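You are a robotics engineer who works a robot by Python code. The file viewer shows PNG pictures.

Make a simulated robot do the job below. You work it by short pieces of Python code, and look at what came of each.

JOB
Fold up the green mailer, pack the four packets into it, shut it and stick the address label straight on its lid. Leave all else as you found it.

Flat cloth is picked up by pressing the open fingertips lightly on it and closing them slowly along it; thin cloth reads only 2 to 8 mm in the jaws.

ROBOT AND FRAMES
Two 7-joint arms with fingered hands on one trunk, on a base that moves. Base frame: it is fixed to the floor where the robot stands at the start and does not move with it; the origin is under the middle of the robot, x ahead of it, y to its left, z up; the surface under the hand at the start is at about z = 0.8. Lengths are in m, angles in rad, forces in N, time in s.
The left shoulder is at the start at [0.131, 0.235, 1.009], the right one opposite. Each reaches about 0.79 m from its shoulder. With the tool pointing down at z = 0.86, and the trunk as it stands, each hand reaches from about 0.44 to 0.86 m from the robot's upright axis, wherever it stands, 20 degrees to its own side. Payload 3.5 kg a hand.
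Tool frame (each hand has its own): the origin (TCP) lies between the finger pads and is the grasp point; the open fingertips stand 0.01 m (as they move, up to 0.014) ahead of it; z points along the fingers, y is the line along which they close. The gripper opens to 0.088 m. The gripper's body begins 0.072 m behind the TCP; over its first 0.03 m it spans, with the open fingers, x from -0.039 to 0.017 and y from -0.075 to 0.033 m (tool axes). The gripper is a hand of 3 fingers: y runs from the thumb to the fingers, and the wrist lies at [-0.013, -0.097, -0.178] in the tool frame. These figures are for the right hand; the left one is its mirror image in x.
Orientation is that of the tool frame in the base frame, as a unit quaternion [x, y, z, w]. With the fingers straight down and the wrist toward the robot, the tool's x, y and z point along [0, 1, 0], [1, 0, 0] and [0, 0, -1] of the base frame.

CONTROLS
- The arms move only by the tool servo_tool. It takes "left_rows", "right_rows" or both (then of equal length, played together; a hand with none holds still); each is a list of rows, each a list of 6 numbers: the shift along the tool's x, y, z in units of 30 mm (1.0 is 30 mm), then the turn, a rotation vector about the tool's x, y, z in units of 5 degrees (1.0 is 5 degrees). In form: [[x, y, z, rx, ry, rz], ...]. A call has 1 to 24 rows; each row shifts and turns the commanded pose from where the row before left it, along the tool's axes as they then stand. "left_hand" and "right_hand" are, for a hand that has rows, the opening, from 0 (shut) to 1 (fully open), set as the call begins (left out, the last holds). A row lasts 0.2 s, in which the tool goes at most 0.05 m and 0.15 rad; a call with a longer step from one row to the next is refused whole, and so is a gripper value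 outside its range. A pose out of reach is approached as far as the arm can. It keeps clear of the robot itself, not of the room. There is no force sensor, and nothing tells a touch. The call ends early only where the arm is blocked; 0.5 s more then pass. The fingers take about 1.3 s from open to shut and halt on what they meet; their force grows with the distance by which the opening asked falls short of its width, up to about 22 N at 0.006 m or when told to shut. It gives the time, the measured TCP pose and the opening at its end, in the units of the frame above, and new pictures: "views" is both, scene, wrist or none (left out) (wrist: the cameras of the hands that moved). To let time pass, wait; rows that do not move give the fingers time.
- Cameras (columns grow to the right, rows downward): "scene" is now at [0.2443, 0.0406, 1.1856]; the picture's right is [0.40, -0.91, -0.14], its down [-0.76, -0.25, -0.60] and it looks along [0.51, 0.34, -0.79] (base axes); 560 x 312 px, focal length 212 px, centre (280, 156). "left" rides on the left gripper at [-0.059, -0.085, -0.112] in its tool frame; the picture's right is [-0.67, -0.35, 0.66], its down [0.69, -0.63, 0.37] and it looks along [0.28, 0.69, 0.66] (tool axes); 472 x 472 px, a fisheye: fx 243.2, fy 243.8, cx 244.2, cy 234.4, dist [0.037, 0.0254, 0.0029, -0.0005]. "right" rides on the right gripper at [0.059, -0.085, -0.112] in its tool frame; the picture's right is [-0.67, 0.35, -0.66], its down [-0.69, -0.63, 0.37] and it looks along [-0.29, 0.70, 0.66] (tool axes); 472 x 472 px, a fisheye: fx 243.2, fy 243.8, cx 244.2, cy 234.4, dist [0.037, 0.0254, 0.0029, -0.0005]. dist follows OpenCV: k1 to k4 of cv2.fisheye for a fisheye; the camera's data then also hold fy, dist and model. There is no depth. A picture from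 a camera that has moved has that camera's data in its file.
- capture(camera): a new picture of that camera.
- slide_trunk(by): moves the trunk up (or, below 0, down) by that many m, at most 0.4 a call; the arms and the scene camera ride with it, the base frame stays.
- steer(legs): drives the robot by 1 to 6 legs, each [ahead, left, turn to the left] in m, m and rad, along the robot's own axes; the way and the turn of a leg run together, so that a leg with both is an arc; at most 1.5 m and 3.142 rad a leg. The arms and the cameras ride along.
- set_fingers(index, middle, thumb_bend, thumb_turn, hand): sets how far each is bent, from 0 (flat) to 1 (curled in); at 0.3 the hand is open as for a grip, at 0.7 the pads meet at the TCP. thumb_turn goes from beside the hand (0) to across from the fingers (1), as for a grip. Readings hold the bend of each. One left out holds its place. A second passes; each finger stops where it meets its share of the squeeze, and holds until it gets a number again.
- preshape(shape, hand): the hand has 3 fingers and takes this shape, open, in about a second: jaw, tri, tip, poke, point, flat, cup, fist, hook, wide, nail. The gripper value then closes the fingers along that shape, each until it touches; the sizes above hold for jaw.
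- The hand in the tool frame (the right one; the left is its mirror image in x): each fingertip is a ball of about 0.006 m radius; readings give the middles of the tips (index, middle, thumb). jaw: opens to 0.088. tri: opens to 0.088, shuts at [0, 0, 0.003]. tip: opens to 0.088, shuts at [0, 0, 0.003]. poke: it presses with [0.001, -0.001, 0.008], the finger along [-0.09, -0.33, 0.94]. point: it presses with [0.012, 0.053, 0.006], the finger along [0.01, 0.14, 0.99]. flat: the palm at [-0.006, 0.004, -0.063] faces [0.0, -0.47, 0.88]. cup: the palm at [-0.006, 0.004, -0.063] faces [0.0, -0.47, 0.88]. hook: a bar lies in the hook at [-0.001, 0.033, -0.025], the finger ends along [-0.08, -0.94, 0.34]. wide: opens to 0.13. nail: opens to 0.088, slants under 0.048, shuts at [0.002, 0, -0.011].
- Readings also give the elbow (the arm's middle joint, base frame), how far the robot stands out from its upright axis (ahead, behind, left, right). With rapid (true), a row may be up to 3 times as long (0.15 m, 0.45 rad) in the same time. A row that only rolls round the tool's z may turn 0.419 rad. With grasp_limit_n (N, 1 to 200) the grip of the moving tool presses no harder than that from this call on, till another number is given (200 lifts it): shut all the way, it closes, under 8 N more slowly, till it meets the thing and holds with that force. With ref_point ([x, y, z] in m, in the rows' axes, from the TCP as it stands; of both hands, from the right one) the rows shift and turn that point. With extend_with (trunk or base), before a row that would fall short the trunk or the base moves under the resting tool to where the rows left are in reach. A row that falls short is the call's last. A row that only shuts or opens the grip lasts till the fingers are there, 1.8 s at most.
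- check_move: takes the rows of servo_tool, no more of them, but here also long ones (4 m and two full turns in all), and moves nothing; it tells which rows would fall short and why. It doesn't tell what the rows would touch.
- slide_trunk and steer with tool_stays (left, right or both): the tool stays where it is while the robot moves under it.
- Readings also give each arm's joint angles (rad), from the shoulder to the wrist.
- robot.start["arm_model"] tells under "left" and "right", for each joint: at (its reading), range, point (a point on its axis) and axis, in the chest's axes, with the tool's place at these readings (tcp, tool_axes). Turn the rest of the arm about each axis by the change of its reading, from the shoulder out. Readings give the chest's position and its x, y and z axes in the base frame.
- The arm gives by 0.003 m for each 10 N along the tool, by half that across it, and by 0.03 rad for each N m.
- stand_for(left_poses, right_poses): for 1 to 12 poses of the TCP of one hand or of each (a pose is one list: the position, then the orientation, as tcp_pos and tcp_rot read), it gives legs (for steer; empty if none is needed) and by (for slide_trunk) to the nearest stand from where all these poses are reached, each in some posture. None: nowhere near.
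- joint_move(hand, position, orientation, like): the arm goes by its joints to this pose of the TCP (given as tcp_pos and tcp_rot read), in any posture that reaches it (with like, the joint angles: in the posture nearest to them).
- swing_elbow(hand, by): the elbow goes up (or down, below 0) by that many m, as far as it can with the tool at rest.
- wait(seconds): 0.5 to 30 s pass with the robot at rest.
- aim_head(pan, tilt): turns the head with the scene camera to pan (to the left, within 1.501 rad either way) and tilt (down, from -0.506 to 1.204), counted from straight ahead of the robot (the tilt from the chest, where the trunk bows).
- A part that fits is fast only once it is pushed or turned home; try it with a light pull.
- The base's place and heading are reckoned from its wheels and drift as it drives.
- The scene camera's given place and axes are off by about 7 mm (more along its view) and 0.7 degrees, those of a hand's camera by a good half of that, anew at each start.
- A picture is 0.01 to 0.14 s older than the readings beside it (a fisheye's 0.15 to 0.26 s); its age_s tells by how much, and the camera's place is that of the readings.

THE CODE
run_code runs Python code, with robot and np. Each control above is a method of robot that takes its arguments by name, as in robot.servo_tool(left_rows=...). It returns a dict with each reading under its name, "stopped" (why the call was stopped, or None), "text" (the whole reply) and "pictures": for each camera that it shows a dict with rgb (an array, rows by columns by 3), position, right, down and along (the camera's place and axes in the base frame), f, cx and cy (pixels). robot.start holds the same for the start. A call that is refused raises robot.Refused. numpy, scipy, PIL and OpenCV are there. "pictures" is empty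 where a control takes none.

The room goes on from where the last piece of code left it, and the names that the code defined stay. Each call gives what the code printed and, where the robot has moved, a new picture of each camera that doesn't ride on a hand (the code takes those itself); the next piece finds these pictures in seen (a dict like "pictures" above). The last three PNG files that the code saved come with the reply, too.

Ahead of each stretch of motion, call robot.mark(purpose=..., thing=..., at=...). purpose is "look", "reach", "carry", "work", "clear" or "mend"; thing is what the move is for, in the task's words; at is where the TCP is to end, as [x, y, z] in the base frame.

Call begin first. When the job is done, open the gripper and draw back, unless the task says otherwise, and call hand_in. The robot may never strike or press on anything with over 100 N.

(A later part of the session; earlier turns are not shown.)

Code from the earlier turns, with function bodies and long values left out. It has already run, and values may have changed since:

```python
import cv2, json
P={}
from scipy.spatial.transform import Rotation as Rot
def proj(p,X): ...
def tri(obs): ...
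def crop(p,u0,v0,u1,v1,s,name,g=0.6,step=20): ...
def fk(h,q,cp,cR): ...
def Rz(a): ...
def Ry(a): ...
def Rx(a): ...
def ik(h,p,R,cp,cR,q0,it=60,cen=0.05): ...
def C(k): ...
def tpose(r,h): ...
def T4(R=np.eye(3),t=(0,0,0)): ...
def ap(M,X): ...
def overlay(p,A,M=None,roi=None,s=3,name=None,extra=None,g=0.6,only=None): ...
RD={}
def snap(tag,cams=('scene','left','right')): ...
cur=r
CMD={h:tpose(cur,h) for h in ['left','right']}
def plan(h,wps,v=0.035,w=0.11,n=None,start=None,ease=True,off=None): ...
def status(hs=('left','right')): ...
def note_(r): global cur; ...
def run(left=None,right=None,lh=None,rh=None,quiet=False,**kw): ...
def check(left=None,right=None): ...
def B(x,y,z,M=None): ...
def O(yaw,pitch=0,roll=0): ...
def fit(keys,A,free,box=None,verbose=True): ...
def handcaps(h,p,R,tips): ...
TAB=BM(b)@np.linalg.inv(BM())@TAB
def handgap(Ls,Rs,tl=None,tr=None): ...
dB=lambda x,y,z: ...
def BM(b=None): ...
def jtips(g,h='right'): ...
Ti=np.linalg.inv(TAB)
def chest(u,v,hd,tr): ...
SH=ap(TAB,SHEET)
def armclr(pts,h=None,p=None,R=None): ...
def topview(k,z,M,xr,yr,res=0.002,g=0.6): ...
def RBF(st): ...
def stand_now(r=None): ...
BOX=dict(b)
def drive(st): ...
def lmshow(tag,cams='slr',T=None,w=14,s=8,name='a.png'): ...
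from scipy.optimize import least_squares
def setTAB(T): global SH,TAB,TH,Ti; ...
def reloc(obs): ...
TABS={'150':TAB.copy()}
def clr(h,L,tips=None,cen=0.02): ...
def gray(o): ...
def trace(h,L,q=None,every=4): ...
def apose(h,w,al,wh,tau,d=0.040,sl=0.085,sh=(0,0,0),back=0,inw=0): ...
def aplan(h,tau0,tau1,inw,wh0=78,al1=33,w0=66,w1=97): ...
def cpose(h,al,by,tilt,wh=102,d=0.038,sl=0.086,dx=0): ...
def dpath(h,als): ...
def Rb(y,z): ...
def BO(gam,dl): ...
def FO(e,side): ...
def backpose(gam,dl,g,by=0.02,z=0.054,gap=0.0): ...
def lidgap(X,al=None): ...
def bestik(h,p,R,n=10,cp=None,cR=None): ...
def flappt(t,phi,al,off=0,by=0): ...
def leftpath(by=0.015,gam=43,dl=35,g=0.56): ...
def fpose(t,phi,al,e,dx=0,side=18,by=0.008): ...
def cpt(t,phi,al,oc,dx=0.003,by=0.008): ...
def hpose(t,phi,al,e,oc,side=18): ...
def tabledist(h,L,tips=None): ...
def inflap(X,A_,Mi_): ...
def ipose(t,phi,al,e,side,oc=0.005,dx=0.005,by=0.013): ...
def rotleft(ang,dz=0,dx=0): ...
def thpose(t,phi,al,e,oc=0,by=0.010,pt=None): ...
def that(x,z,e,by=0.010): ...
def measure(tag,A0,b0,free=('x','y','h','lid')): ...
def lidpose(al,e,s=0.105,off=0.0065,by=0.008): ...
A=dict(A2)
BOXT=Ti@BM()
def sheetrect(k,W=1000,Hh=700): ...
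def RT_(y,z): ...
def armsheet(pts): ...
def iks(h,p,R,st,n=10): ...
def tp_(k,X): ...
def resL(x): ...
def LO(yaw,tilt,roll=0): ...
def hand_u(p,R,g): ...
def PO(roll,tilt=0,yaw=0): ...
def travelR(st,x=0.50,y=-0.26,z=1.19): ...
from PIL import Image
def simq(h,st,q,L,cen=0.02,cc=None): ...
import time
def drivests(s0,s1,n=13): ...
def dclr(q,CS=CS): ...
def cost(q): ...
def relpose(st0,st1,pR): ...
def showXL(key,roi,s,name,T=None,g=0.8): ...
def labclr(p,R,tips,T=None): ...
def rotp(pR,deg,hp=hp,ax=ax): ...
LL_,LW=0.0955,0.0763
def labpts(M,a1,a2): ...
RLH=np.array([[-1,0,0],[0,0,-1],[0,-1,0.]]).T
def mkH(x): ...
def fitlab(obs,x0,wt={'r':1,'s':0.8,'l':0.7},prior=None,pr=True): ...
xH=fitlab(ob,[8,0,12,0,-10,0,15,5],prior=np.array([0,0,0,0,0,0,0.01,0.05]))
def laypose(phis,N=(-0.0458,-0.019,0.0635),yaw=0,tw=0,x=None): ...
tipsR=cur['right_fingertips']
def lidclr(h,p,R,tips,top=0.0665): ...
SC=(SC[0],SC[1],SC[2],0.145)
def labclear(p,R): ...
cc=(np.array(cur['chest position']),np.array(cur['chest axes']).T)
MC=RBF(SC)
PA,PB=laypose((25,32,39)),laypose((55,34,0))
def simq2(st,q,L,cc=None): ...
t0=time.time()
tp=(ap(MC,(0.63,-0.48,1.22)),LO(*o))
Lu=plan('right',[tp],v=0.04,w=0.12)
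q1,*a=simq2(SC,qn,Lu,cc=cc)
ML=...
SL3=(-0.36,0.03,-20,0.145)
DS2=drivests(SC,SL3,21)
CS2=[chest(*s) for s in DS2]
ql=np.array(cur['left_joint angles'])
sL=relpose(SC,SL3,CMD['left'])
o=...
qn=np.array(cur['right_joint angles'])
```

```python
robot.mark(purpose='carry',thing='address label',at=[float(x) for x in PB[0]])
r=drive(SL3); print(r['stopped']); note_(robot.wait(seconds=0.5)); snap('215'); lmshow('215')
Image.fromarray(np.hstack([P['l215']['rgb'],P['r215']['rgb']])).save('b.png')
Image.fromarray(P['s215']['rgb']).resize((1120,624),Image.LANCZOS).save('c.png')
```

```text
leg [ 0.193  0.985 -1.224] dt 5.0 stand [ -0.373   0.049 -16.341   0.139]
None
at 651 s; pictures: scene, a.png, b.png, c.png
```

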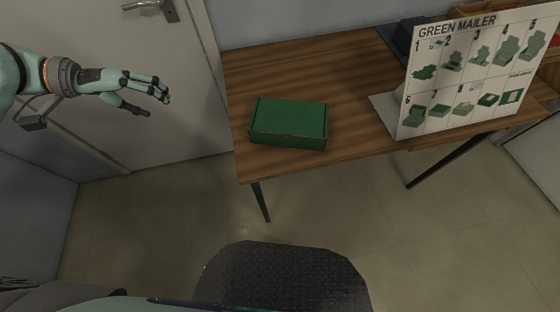

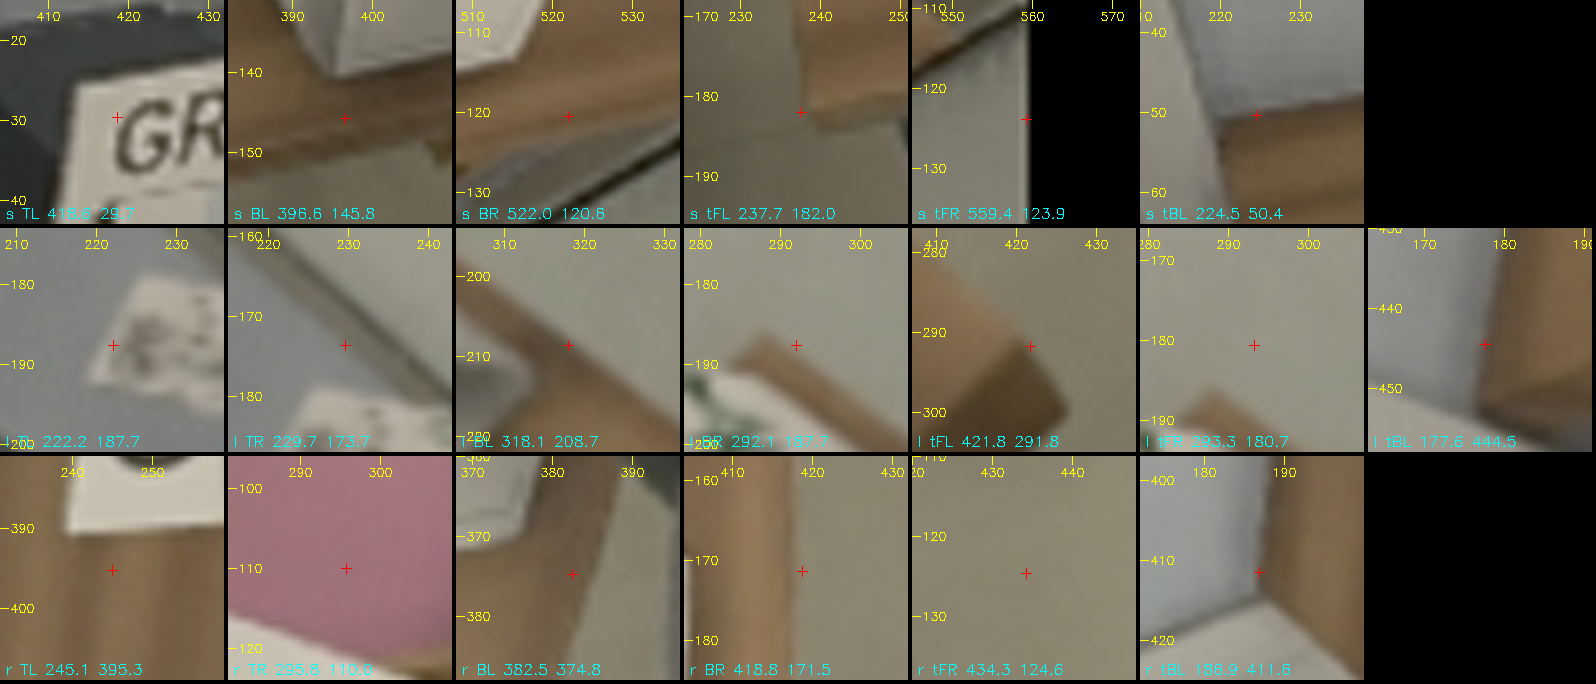

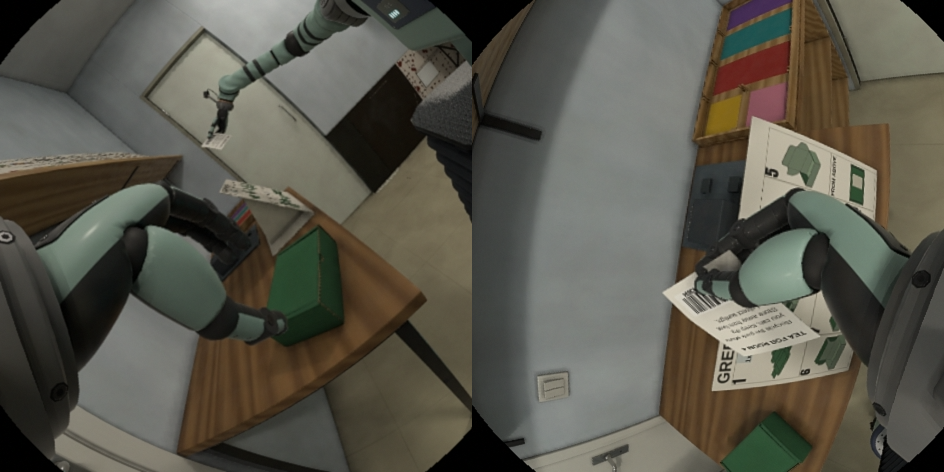

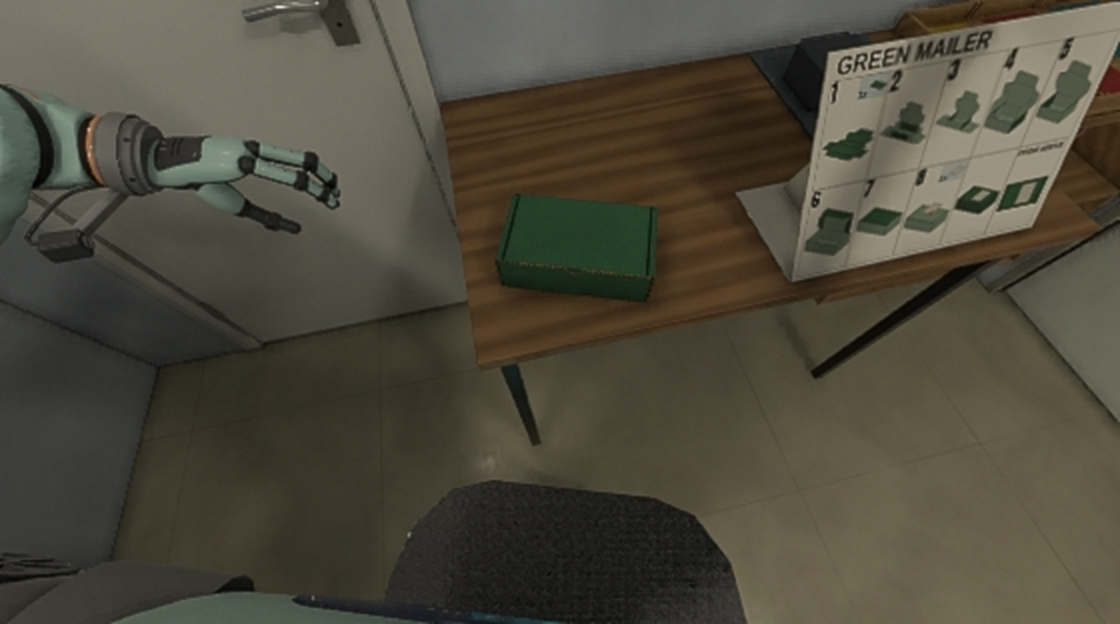

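```python
T2=reloc([('s215','TL',413.6,25.6),('s215','BL',395.7,140.3),('s215','BR',515.3,113.3),('s215','tFL',238.5,181.8),('r215','TL',239.3,390.6),('r215','BL',376.5,370.5),('l215','BL',314,213),('l215','tFL',420.5,291)])
setTAB(T2); TABS['215']=TAB.copy(); print(np.round(stand_now(),3))
Mb=TAB@BOXT; BOX.update(x=Mb[0,3],y=Mb[1,3],h=np.degrees(np.arctan2(Mb[1,0],Mb[0,0]))); print(BOX)
b,_=fit(['s215','l215','r215'],A,['x','y','h'],box=BOX); print(b); BOX.update(x=b['x'],y=b['y'],h=b['h'])
overlay(C('s215'),A,BM(),(240,88,340,158),11,'a.png'); overlay(C('l215'),A,BM(),(255,215,355,355),8,'b.png');
```

```text
drift [ 3.0000e-04 -3.7000e-03  1.8442e+00] res [[0.8, 0.3], [-0.5, 0.9], [0.8, 0.0], [0.5, -0.1], [-2.1, 0.6], [-0.6, 0.6], [0.3, -0.9], [-0.3, -0.5]]
[ -0.374   0.034 -18.071   0.139]
{'x': np.float64(0.4087910259531806), 'y': np.float64(0.42829113645963884), 'z': 0.802, 'h': np.float64(-8.047597775636364), 'rx': 0, 'ry': 0}
{'x': 0.4098, 'y': 0.4256, 'h': -7.4} sens [1.82 1.47 2.33]
{'x': 0.40979294376609987, 'y': 0.4256412926459324, 'z': 0.802, 'h': -7.396003372439217, 'rx': 0, 'ry': 0}
at 651 s; pictures: a.png, b.png
```

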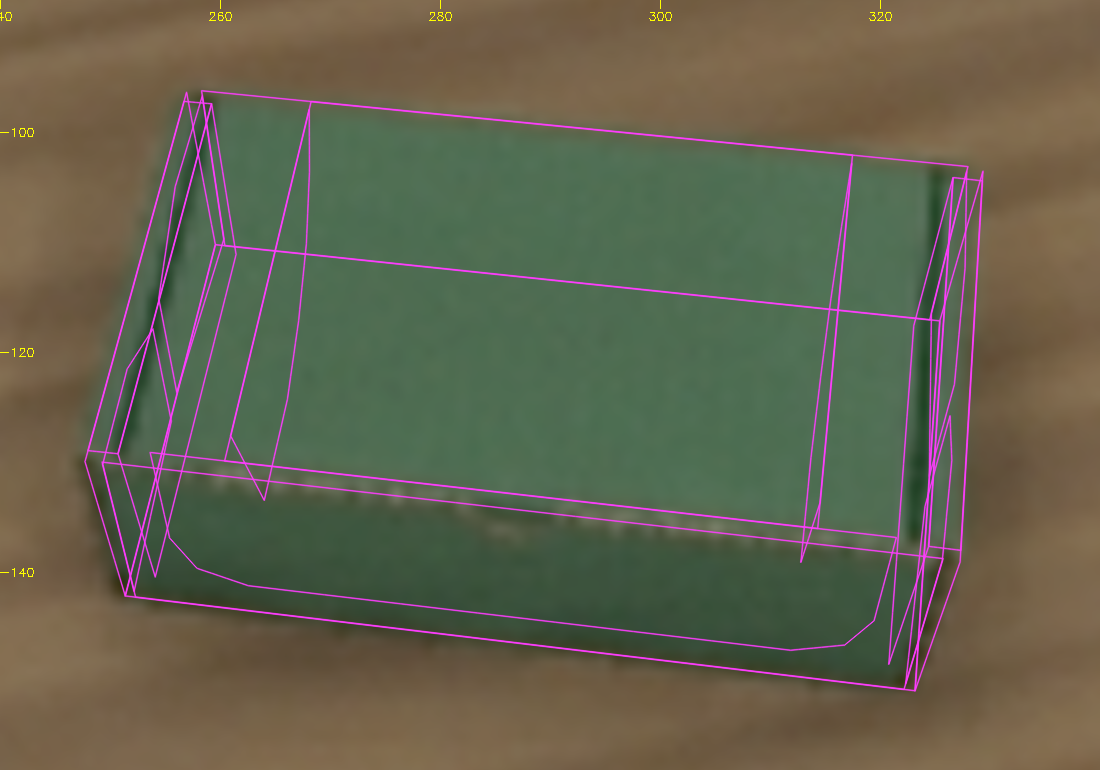

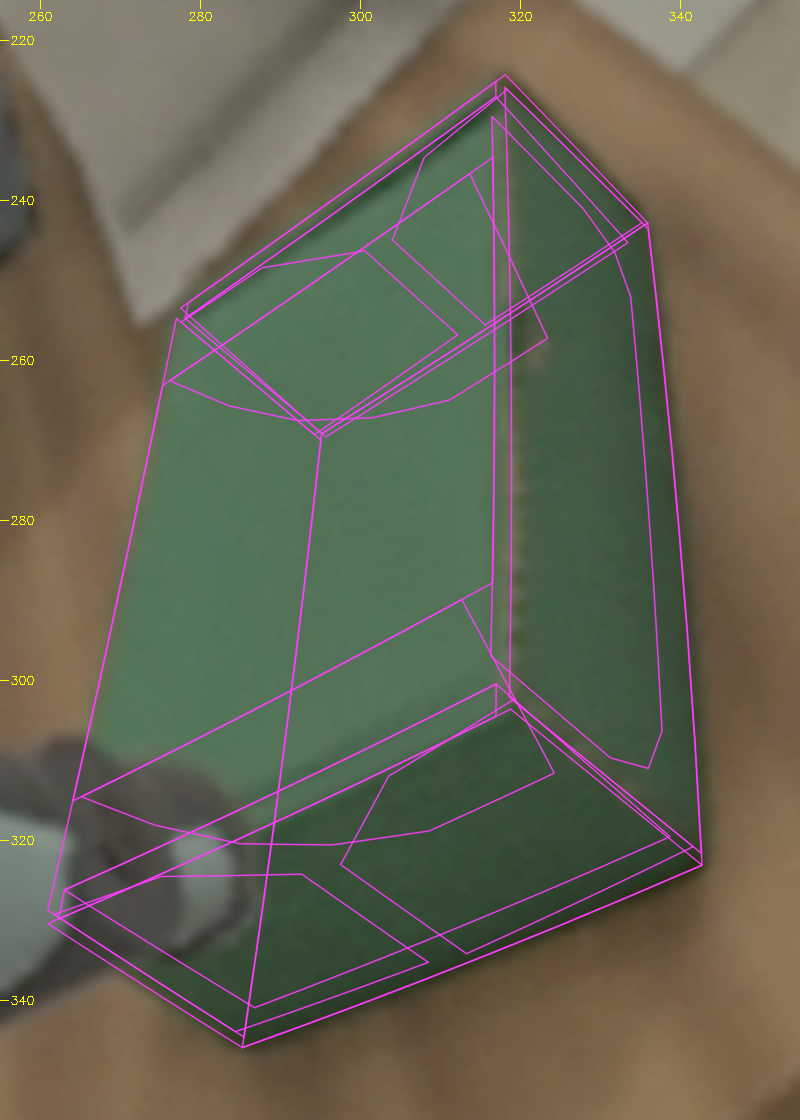

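```python
setTAB(BM()@np.linalg.inv(BOXT)); TABS['215']=TAB.copy()
SC=tuple(stand_now()); SC=(SC[0],SC[1],SC[2],0.145); cc=(np.array(cur['chest position']),np.array(cur['chest axes']).T); qn=np.array(cur['right_joint angles']); ML=RBF(SC)
PA,PB=laypose((25,32,39)),laypose((55,34,0)); hv=(PA[0]+[0,0,0.014],PA[1])
print(ap(np.linalg.inv(ML),SH).round(2),ap(np.linalg.inv(ML),hv[0]).round(3),ap(np.linalg.inv(ML),CMD['right'][0]).round(3))
La=plan('right',[(ap(ML,(0.59,-0.15,1.175)),LO(22,8,58)),(hv[0]+[0,0,0.085],LO(26,7,48)),hv],v=0.037,w=0.11)
q2,*b=simq2(SC,qn,La,cc=cc); print(len(La),q2.round(2),b[:4]); print(simq2(SC,q2,[PA,PB,PB],cc=cc)[:5])
OL=O(-80,15); tl=jtips(0.08,'left'); thumb=np.array(tl[2])
def lpose(x,y,z,R=None):
    R=OL if R is None else R; return B(x,y,z+0.006)-R@thumb,R
Lh=lpose(-0.04,0.045,0.105)
Ll=plan('left',[(Lh[0]+dB(-0.01,0.05,0.05),OL),Lh],n=len(La))
check(left=Ll,right=La); handgap(Ll,La,tl=tl); handgap([lpose(-0.036,-0.019,0.0635)],[PB],tl=tl); trace('left',Ll+[lpose(-0.036,-0.019,0.0635)],every=5)
print([round(float(min(ap(np.linalg.inv(BM()),v)[2] for v in labpts(T4(R,p)@mkH(xH),8,8).values())),3) for p,R in La])
```

```text
[[ 0.52 -0.31  0.81]
 [ 0.66 -0.7   0.81]
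 [ 0.81 -0.65  1.07]
 [ 0.66 -0.25  1.07]] [ 0.561 -0.012  0.928] [ 0.628 -0.47   1.221]
19 [ 0.93  0.75 -0.92  1.67  1.29 -0.71  2.55] [0.42, 0.0, 0.11, 0.113]
(array([ 0.65957247,  0.60079287, -0.78080593,  1.63690528,  0.64024386,
       -0.34672456,  2.27476002]), 0.49, 0.0, 0.129, 0.243)
left every row is in reach
left fingertips at the last pose, as now bent (base frame): [[0.373, 0.433, 0.922], [0.388, 0.434, 0.922], [0.376, 0.492, 0.907]]
right every row is in reach
right fingertips at the last pose, as now bent (base frame): [[0.441, 0.389, 0.927], [0.429, 0.392, 0.92], [0.433, 0.392, 0.93]]
hand gap (np.float64(0.055), 18, 'f1', 'tip2')
hand gap (np.float64(0.012), 0, 'f1', 'tbase')
    ([0.2, 1.3, 0.1, 1.9, 2.7, -1.3, -0.6], np.float64(0.0), [-0.46, 0.48, 0.27])
    ([0.6, 1.0, -0.1, 1.9, 2.4, -1.5, -0.4], np.float64(0.0), [-0.37, 0.44, 0.23])
    ([0.8, 0.8, -0.3, 1.8, 2.2, -1.5, -0.3], np.float64(0.0), [-0.31, 0.39, 0.22])
    ([0.8, 0.7, -0.5, 1.7, 2.0, -1.5, -0.3], np.float64(0.0), [-0.28, 0.35, 0.2])
    ([0.8, 0.4, -0.6, 1.5, 1.7, -1.4, -0.4], np.float64(0.0), [-0.27, 0.28, 0.16])
[0.35, 0.348, 0.344, 0.34, 0.334, 0.327, 0.32, 0.311, 0.302, 0.292, 0.279, 0.257, 0.23, 0.2, 0.168, 0.138, 0.112, 0.088, 0.076]
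at 651 s; pictures: scene
```

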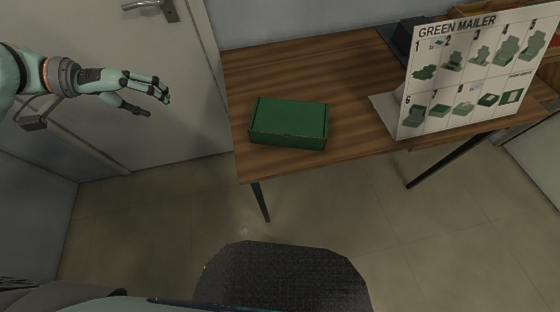

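```python
hv=(PA[0]+[0,0,0.018],PA[1])
La=plan('right',[(ap(ML,(0.59,-0.15,1.175)),LO(22,8,58)),(hv[0]+[0,0,0.085],LO(26,7,48)),hv],v=0.037,w=0.11,n=21)
OL=O(-80,22); Lh=lpose(-0.04,0.045,0.105)
Ll=plan('left',[(Lh[0]+dB(-0.01,0.05,0.05),OL),Lh],n=len(La))
handgap([lpose(-0.036,-0.015,0.0635)],[PB],tl=tl)
robot.mark(purpose='carry',thing='address label',at=[float(x) for x in PB[0]])
r=run(left=Ll,right=La,lh=0.08); note_(robot.wait(seconds=0.5)); snap('216'); print(cur['right_joint angles'],cur['left_joint angles'])
p,R=tpose(cur,'right'); lp=labpts(T4(R,p)@mkH(xH),xH[6],xH[7]); ex=[v for k,v in lp.items() if k[-1] in 'LR']
overlay(C('s216'),None,BM(),(245,85,335,155),12,'a.png',extra=ex,g=0.8); overlay(C('r216'),None,BM(),(100,150,400,460),3.5,'b.png',extra=ex,g=0.8); overlay(C('l216'),None,BM(),(100,100,420,440),3.3,'c.png',extra=ex,g=0.8);
```

```text
hand gap (np.float64(0.019), 0, 'f1', 'tbase')
left tcp(box) [-37.7  34.3 117.4] err mm [ 0.7 -1.9  0.6] deg [-0.  0. -0.] w 0.0058 bend [0.67, 0.67, 0.67, 1.0] 
   tips(box) [[-41.1, 23.9, 118.8], [-26.8, 26.7, 117.6], [-40.1, 42.1, 110.0]]
right tcp(box) [ 28.6 -35.8 130.5] err mm [ 1.6 -4.3  0. ] deg [ 0.1 -0.1 -0.2] w 0.0 bend [0.71, 0.71, 0.7, 1.0] 
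   tips(box) [[35.9, -34.2, 128.4], [24.4, -32.5, 123.1], [27.3, -33.1, 133.8]]
[0.976, 0.806, -0.986, 1.698, 1.281, -0.651, 2.59] [0.84, 0.726, -0.63, 1.646, 2.012, -1.157, -0.503]
at 656 s; pictures: scene, a.png, b.png, c.png
```

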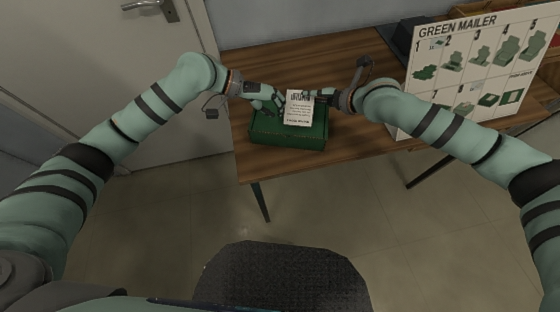

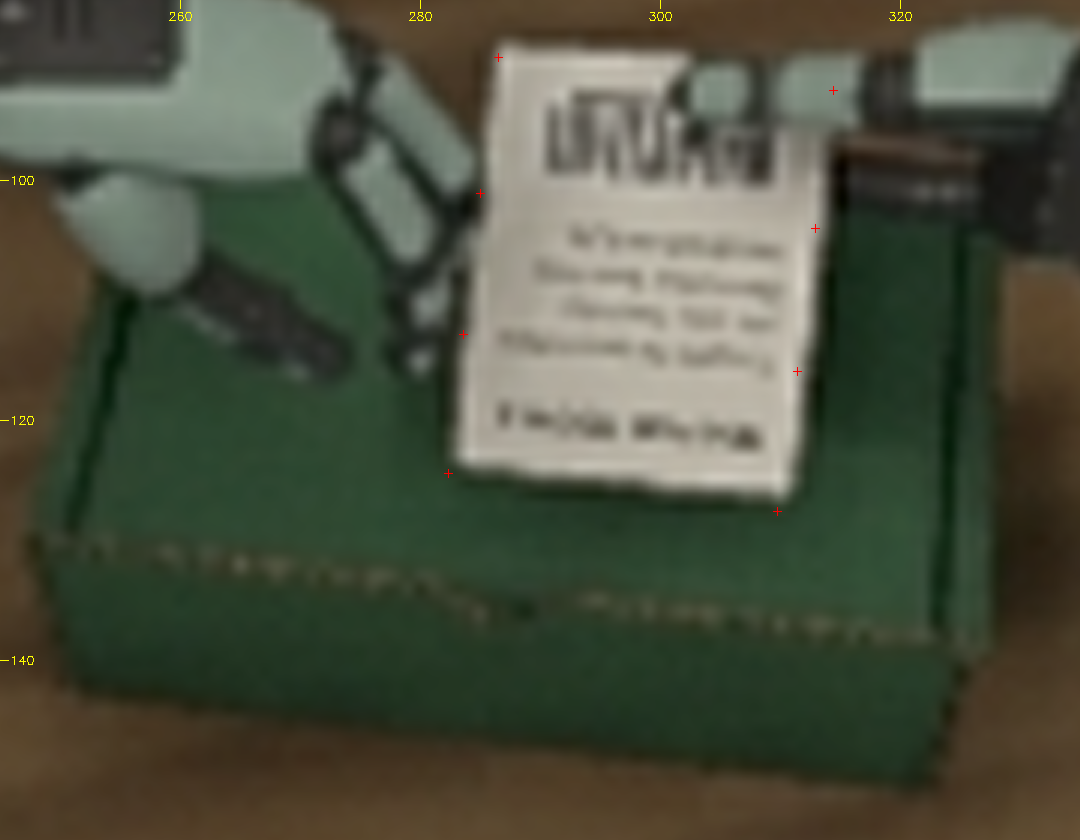

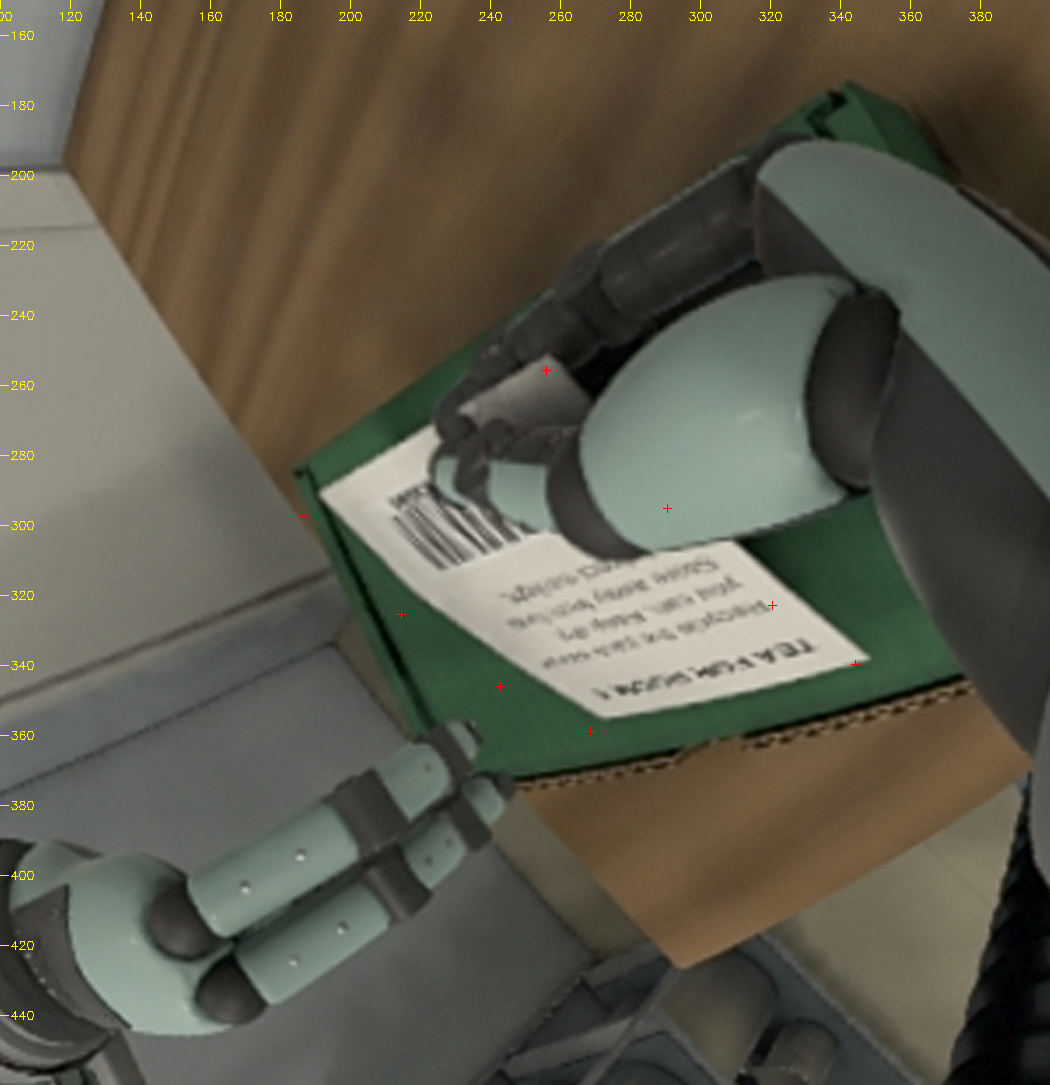

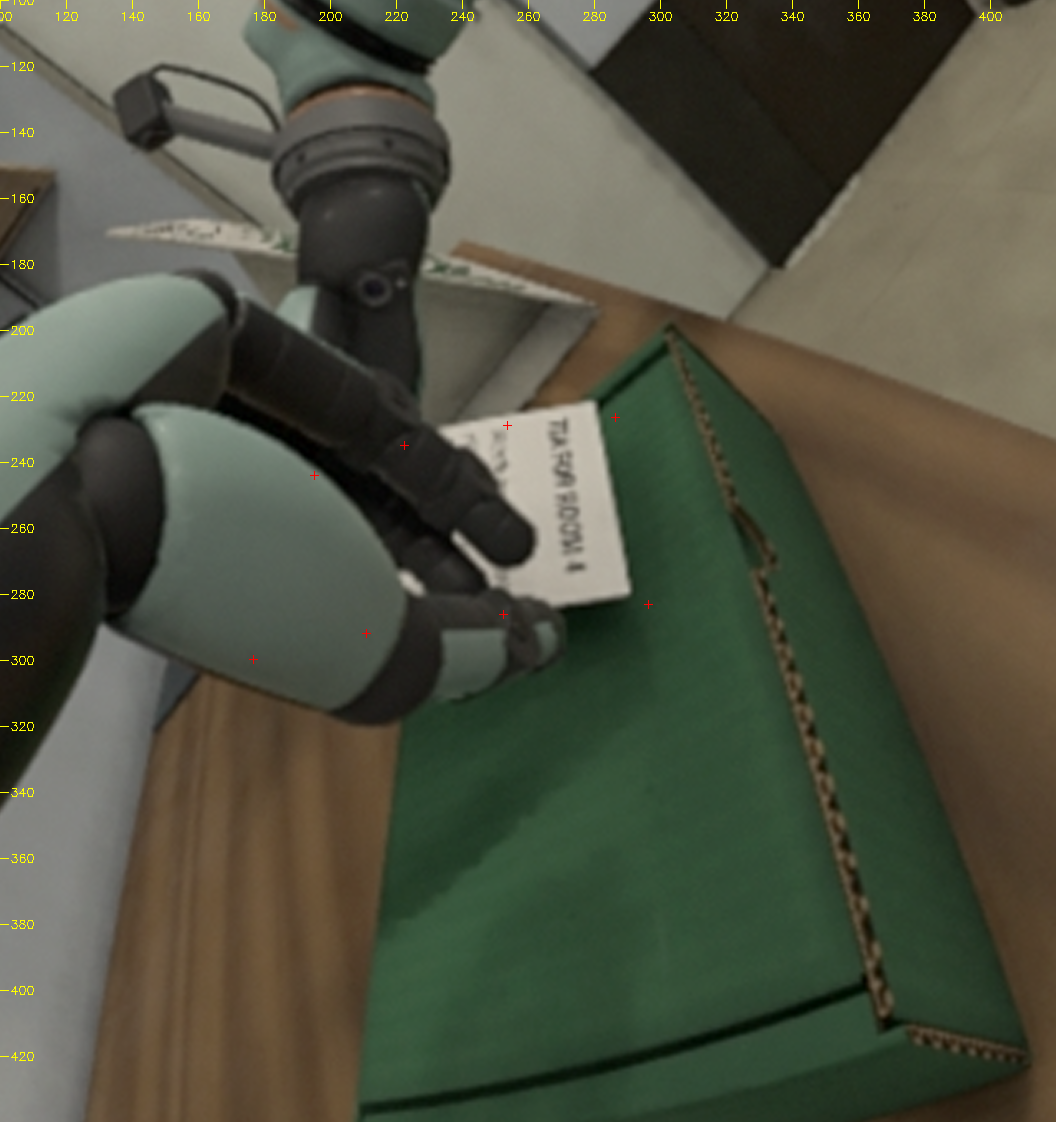

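```python
for t in ['208','209','211','212','213','214','215','216']:
    out=[]
    for c,h in (('r','right'),('l','left')):
        p,R=tpose(RD[c+t],h); q=P[c+t]; out.append(((R.T@(np.array(q['position'])-p)*1000).round(1).tolist(),(R.T@np.array(q['along'])).round(3).tolist()))
    print(t,out,RD['r'+t]['t'])
status(); print(cur['chest position'],cur['trunk travel left (down, up)'],CMD['right'][0],cur['right_tcp_pos'])
q=robot.capture(camera='right'); print(q['text'][:600]); print(q['pictures']['right']['position'],P['r216']['position'])
```

```text
208 [([57.2, -85.0, -110.9], [-0.286, 0.694, 0.66]), ([-58.3, -86.2, -112.5], [0.287, 0.694, 0.66])] 636.1
209 [([58.3, -84.9, -113.6], [-0.284, 0.695, 0.661]), ([-58.2, -86.3, -112.6], [0.287, 0.694, 0.66])] 637.7
211 [([58.6, -83.1, -111.8], [-0.285, 0.694, 0.661]), ([-58.3, -86.2, -112.4], [0.287, 0.694, 0.66])] 639.1
212 [([58.6, -85.7, -111.9], [-0.285, 0.694, 0.661]), ([-58.4, -85.9, -112.6], [0.288, 0.693, 0.661])] 640.5
213 [([58.0, -85.7, -111.4], [-0.283, 0.694, 0.662]), ([-57.9, -86.0, -112.8], [0.285, 0.693, 0.662])] 642.2
214 [([59.0, -86.0, -111.9], [-0.286, 0.695, 0.66]), ([-57.3, -85.3, -113.0], [0.285, 0.693, 0.662])] 645.2
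215 [([58.3, -85.0, -111.6], [-0.284, 0.695, 0.661]), ([-60.5, -85.2, -111.7], [0.286, 0.695, 0.66])] 650.7
216 [([60.2, -82.7, -112.7], [-0.288, 0.694, 0.66]), ([-59.7, -83.7, -111.9], [0.287, 0.695, 0.659])] 656.1
left tcp(box) [-37.6  34.3 117.5] err mm [ 0.8 -1.9  0.7] deg [-0.  0. -0.] w 0.0058 bend [0.67, 0.67, 0.67, 1.0] 
   tips(box) [[-41.0, 23.9, 118.9], [-26.7, 26.7, 117.7], [-40.0, 42.1, 110.1]]
right tcp(box) [ 28.6 -35.8 130.5] err mm [ 1.6 -4.3  0. ] deg [ 0.1 -0.1 -0.2] w 0.0 bend [0.71, 0.71, 0.7, 1.0] 
   tips(box) [[35.9, -34.2, 128.4], [24.4, -32.5, 123.1], [27.3, -33.1, 133.8]]
[-0.1147, 0.4473, 1.1631] [-0.239, 0.215] [0.43255057 0.39097796 0.93246688] [0.4336, 0.3865, 0.9325]
taken
[0.4098 0.2842 1.0427] [0.4098 0.2842 1.0427]
at 656 s; pictures: none, as the robot has not moved
```

```python
for ks in (['s216'],['l216'],['r216'],['s216','l216','r216']):
    b,_=fit(ks,A,['x','y','h'],box=BOX)
print(BOX)
def tv(k,z=0.0645,M=None,res=0.0003,xr=(-0.08,0.08),yr=(-0.125,0.125),lab=True):
    o=topview(k,z,BM() if M is None else M,xr,yr,res=res,g=0.75).copy()
    px=lambda x,y:(int(round((yr[1]-y)/res)),int(round((xr[1]-x)/res)))
    for y in (-0.1,0,0.1): 
        for x0 in (-0.075,0.055): cv2.line(o,px(x0,y),px(x0+0.02,y),(255,255,0),1)
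    for x in (-0.063,0.063):
        for y0 in (-0.12,-0.06,0.04,0.10): cv2.line(o,px(x,y0),px(x,y0+0.02),(255,0,255),1)
    if lab: cv2.rectangle(o,px(0.002+LL_/2,-0.019+LW/2),px(0.002-LL_/2,-0.019-LW/2),(255,0,0),1)
    cv2.putText(o,k,(5,15),0,0.5,(0,255,255),1); return o
Image.fromarray(np.vstack([tv('s216'),tv('l216'),tv('r216')])).save('a.png')
crop(C('l216'),225,205,305,295,10,'b.png',g=0.9,step=10); crop(C('r216'),180,240,360,365,6,'c.png',g=0.9,step=10);
```

```text
{'x': 0.4128, 'y': 0.4272, 'h': -6.4} sens [0.66 0.7  0.89]
{'x': 0.41, 'y': 0.4249, 'h': -7.0} sens [4.81 4.57 6.3 ]
{'x': 0.4104, 'y': 0.4234, 'h': -6.2} sens [2.78 1.92 2.85]
{'x': 0.41, 'y': 0.4248, 'h': -6.9} sens [5.41 5.05 6.6 ]
{'x': 0.40979294376609987, 'y': 0.4256412926459324, 'z': 0.802, 'h': -7.396003372439217, 'rx': 0, 'ry': 0}
at 656 s; pictures: a.png, b.png, c.png
```

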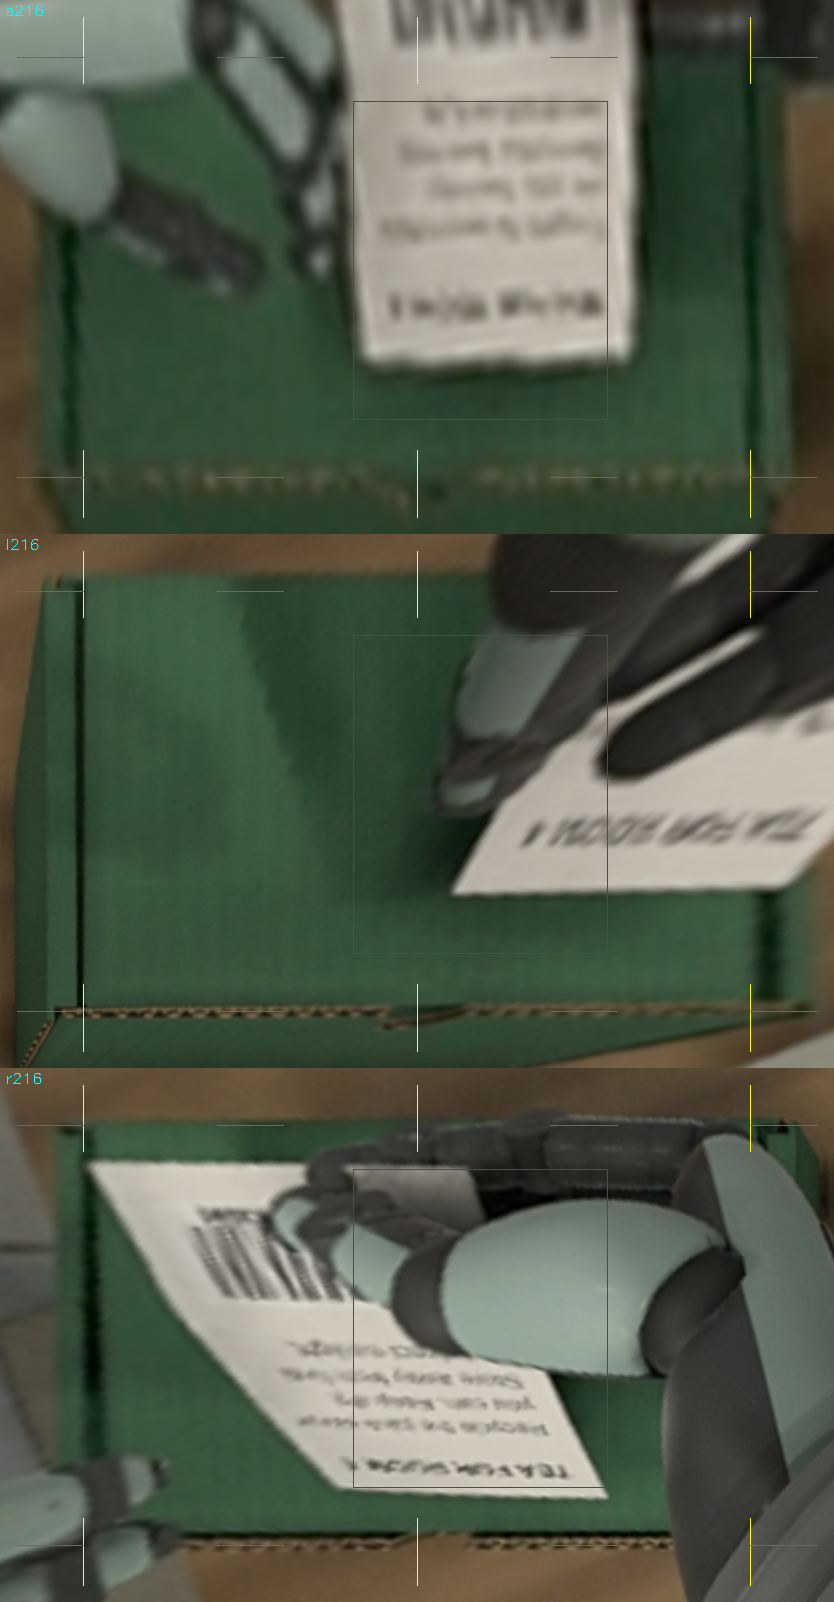

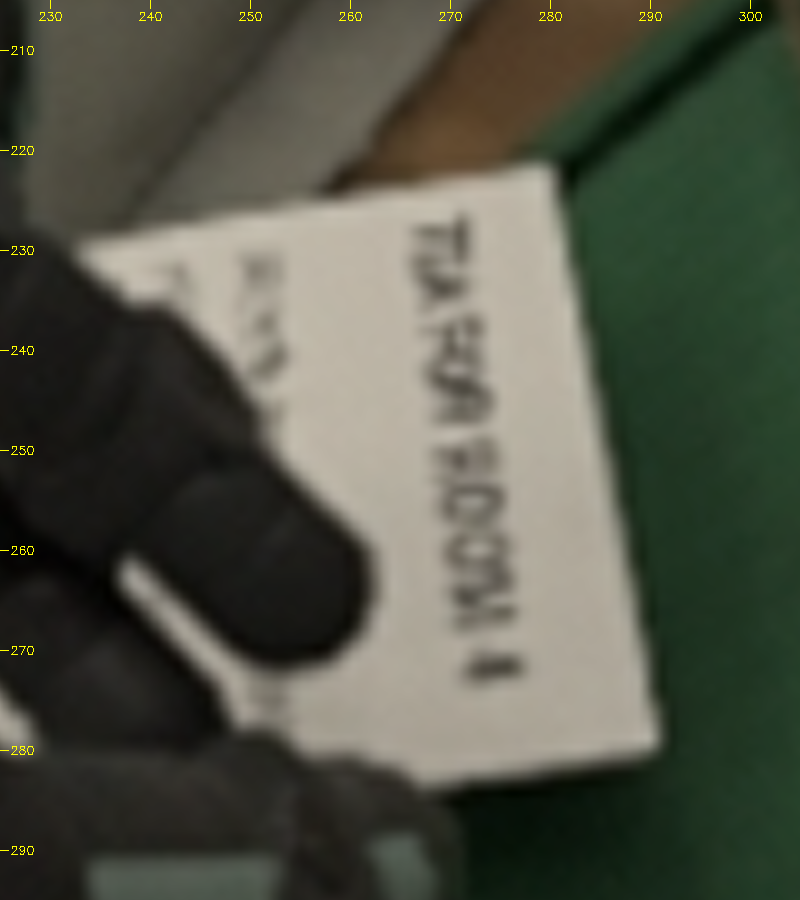

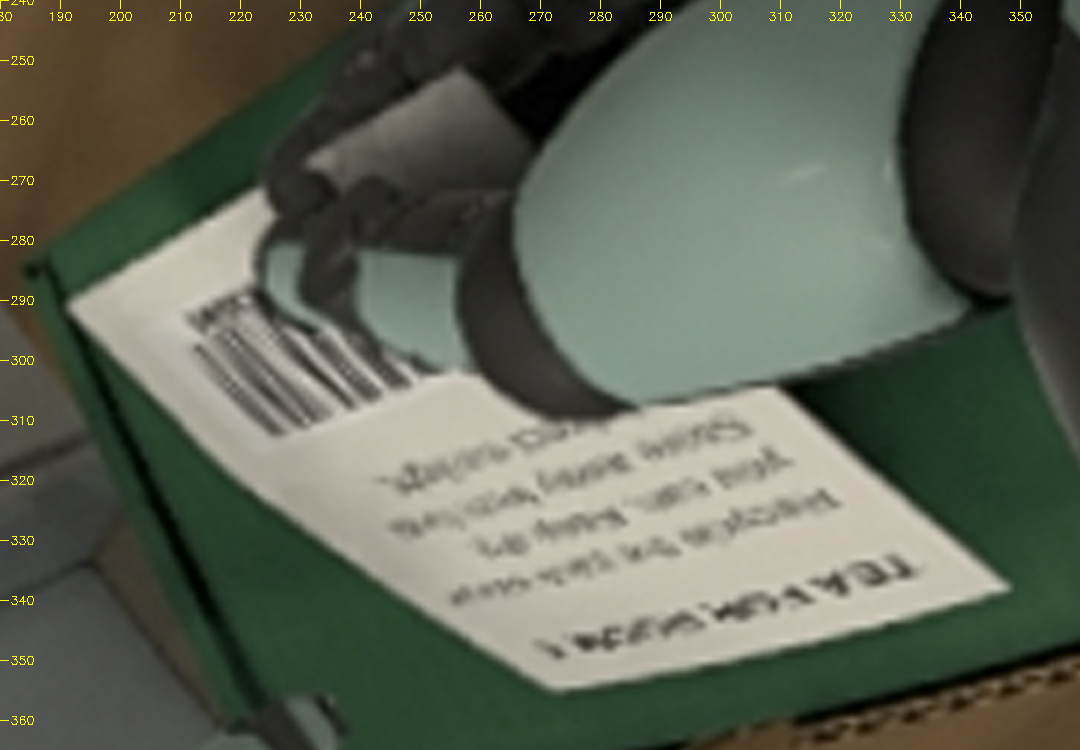

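```python
BOX.update(x=0.4105,y=0.4246,h=-6.9); Mi=np.linalg.inv(BM())
o216={'NL':[('l216',291.2,280.2),('r216',272.6,355.4),('s216',282.9,123.8)],'NR':[('l216',280.4,221.2),('r216',348.8,338.2),('s216',311,126.5)],'EL':[('r216',190.7,291.3),('s216',286.7,88.5)]}
for n,o in o216.items():
    X,res=tri([(C(k),u,v) for k,u,v in o]); print(n,(ap(Mi,X)*1000).round(1),res)
    if len(o)==3: X,res=tri([(C(k),u,v) for k,u,v in o[:2]]); print('   l+r',(ap(Mi,X)*1000).round(1),res)
def fitlabB(obs,x0,wt={'r':1,'s':0.8,'l':1},prior=None,cam=True):
    ks=sorted({o[0] for o in obs})
    mk=lambda x:BM()@T4(Rz(180+x[5])@Rx(x[3])@Ry(x[4]),np.array(x[:3])/1000)
    def f(x):
        lp=labpts(mk(x),x[6],x[7]); out=[]
        for k,n,u,v in obs:
            i=ks.index(k); out.append((proj(C(k),lp[n]+x[8+3*i:11+3*i]/1000)-[u,v])*wt[k[0]]*(0.4 if n[0]=='K' else 1))
        out.append(x[8:]*0.35); out.append((x[:8]-x0)*(prior if prior is not None else 0))
        return np.concatenate(out)
    s=least_squares(f,np.r_[x0,np.zeros(3*len(ks))]); x=s.x
    print('E mm',x[:3].round(1),'twist %.1f phi1 %.1f yaw %.1f a %.1f %.1f'%tuple(x[3:8]),'cam',x[8:].round(1),'maxres %.1f'%np.abs(s.fun[:2*len(obs)]).max())
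    lp=labpts(np.linalg.inv(BM())@mk(x),x[6],x[7]); print({k:(lp[k]*1000).round(1).tolist() for k in ('K1','K2','N','NL','NR')}); return mk(x),x
ob=[(k,n,u,v) for n,o in o216.items() for k,u,v in o]+[('r216','ER',257,251),('r216','K1L',220.5,321)]
Ml,xb=fitlabB(ob,np.array([35,-19,130,0,25,0,8,7.]),prior=np.array([0,0,0,0,0,0,0.05,0.1]))
Hc=np.linalg.inv(T4(CMD['right'][1],CMD['right'][0]))@Ml; print((Hc[:3,3]*1000).round(1),Rot.from_matrix(RLH.T@Hc[:3,:3]).as_euler('xyz',degrees=True).round(1),xH.round(1))
```

```text
NL [-41.1  12.9  80.4] [array([1.9, 1.2]), array([-2.4,  0.7]), array([0.9, 0.1])]
   l+r [-40.3  10.3  80.4] [array([ 0.7, -0.7]), array([-0.6, -0.6])]
NR [-43.1 -64.3  84.9] [array([1.1, 0.9]), array([-1.7,  1.3]), array([ 0.7, -0.2])]
   l+r [-42.4 -66.2  85.5] [array([-0. ,  0.1]), array([0., 0.])]
EL [ 40.7  14.8 129. ] [array([-3. , -0.8]), array([0.3, 0.9])]
E mm [ 38.2 -24.7 133. ] twist 3.3 phi1 24.5 yaw -1.5 a 7.4 7.9 cam [ 0.3 -0.3  1.6 -0.5 -1.1 -2.1  0.2  1.3  0.5] maxres 0.8
{'K1': [9.3, -24.7, 119.8], 'K2': [-17.7, -24.9, 103.0], 'N': [-42.2, -25.4, 82.6], 'NL': [-41.2, 12.6, 80.4], 'NR': [-43.2, -63.5, 84.8]}
[11.2  3.9  7.4] [-4.2 -9.3  5. ] [ 6.5  1.5 13.2 -7.6 -8.9  4.5  8.2  7.6]
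at 656 s; pictures: none, as the robot has not moved
```

```python
xC=np.r_[Hc[:3,3]*1000,Rot.from_matrix(RLH.T@Hc[:3,:3]).as_euler('xyz',degrees=True),7.4,7.9]
P1=laypose((25,32.4,40.2),N=(-0.0458,-0.019,0.0695),x=xC); print((ap(Mi,P1[0])*1000).round(1),(ap(Mi,CMD['right'][0])*1000).round(1),lidclr('right',*P1,tipsR))
PB=laypose((55,36,0),x=xC); print((ap(Mi,PB[0])*1000).round(1),lidclr('right',*PB,tipsR))
handgap([CMD['left']],[P1])
robot.mark(purpose='carry',thing='address label',at=[float(x) for x in PB[0]])
r=run(right=plan('right',[P1],n=4)+[P1]); snap('217')
lp=labpts(T4(P1[1],P1[0])@mkH(xC),xC[6],xC[7]); ex=[v for k,v in lp.items() if k[-1] in 'LR']
Image.fromarray(np.vstack([tv('s217'),tv('l217'),tv('r217')])).save('a.png')
overlay(C('l217'),None,BM(),(225,205,325,305),9,'b.png',extra=ex,g=0.9); overlay(C('r217'),None,BM(),(180,240,360,385),6,'c.png',extra=ex,g=0.9);
```

```text
[ 22.1 -25.2 117.6] [ 25.9 -30.7 130.5] (0.0126, 'palm')
[ 21.  -25.2  99.6] (-0.0018, 'palm')
hand gap (np.float64(0.056), 0, 'tip1', 'tip1')
right tcp(box) [ 22.9 -28.7 117.4] err mm [ 0.8 -3.4 -0.2] deg [-0.1  0.   0.1] w 0.0 bend [0.71, 0.71, 0.7, 1.0] 
   tips(box) [[30.2, -26.8, 115.4], [18.6, -25.1, 110.1], [21.5, -26.2, 120.8]]
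at 657 s; pictures: scene, a.png, b.png, c.png
```

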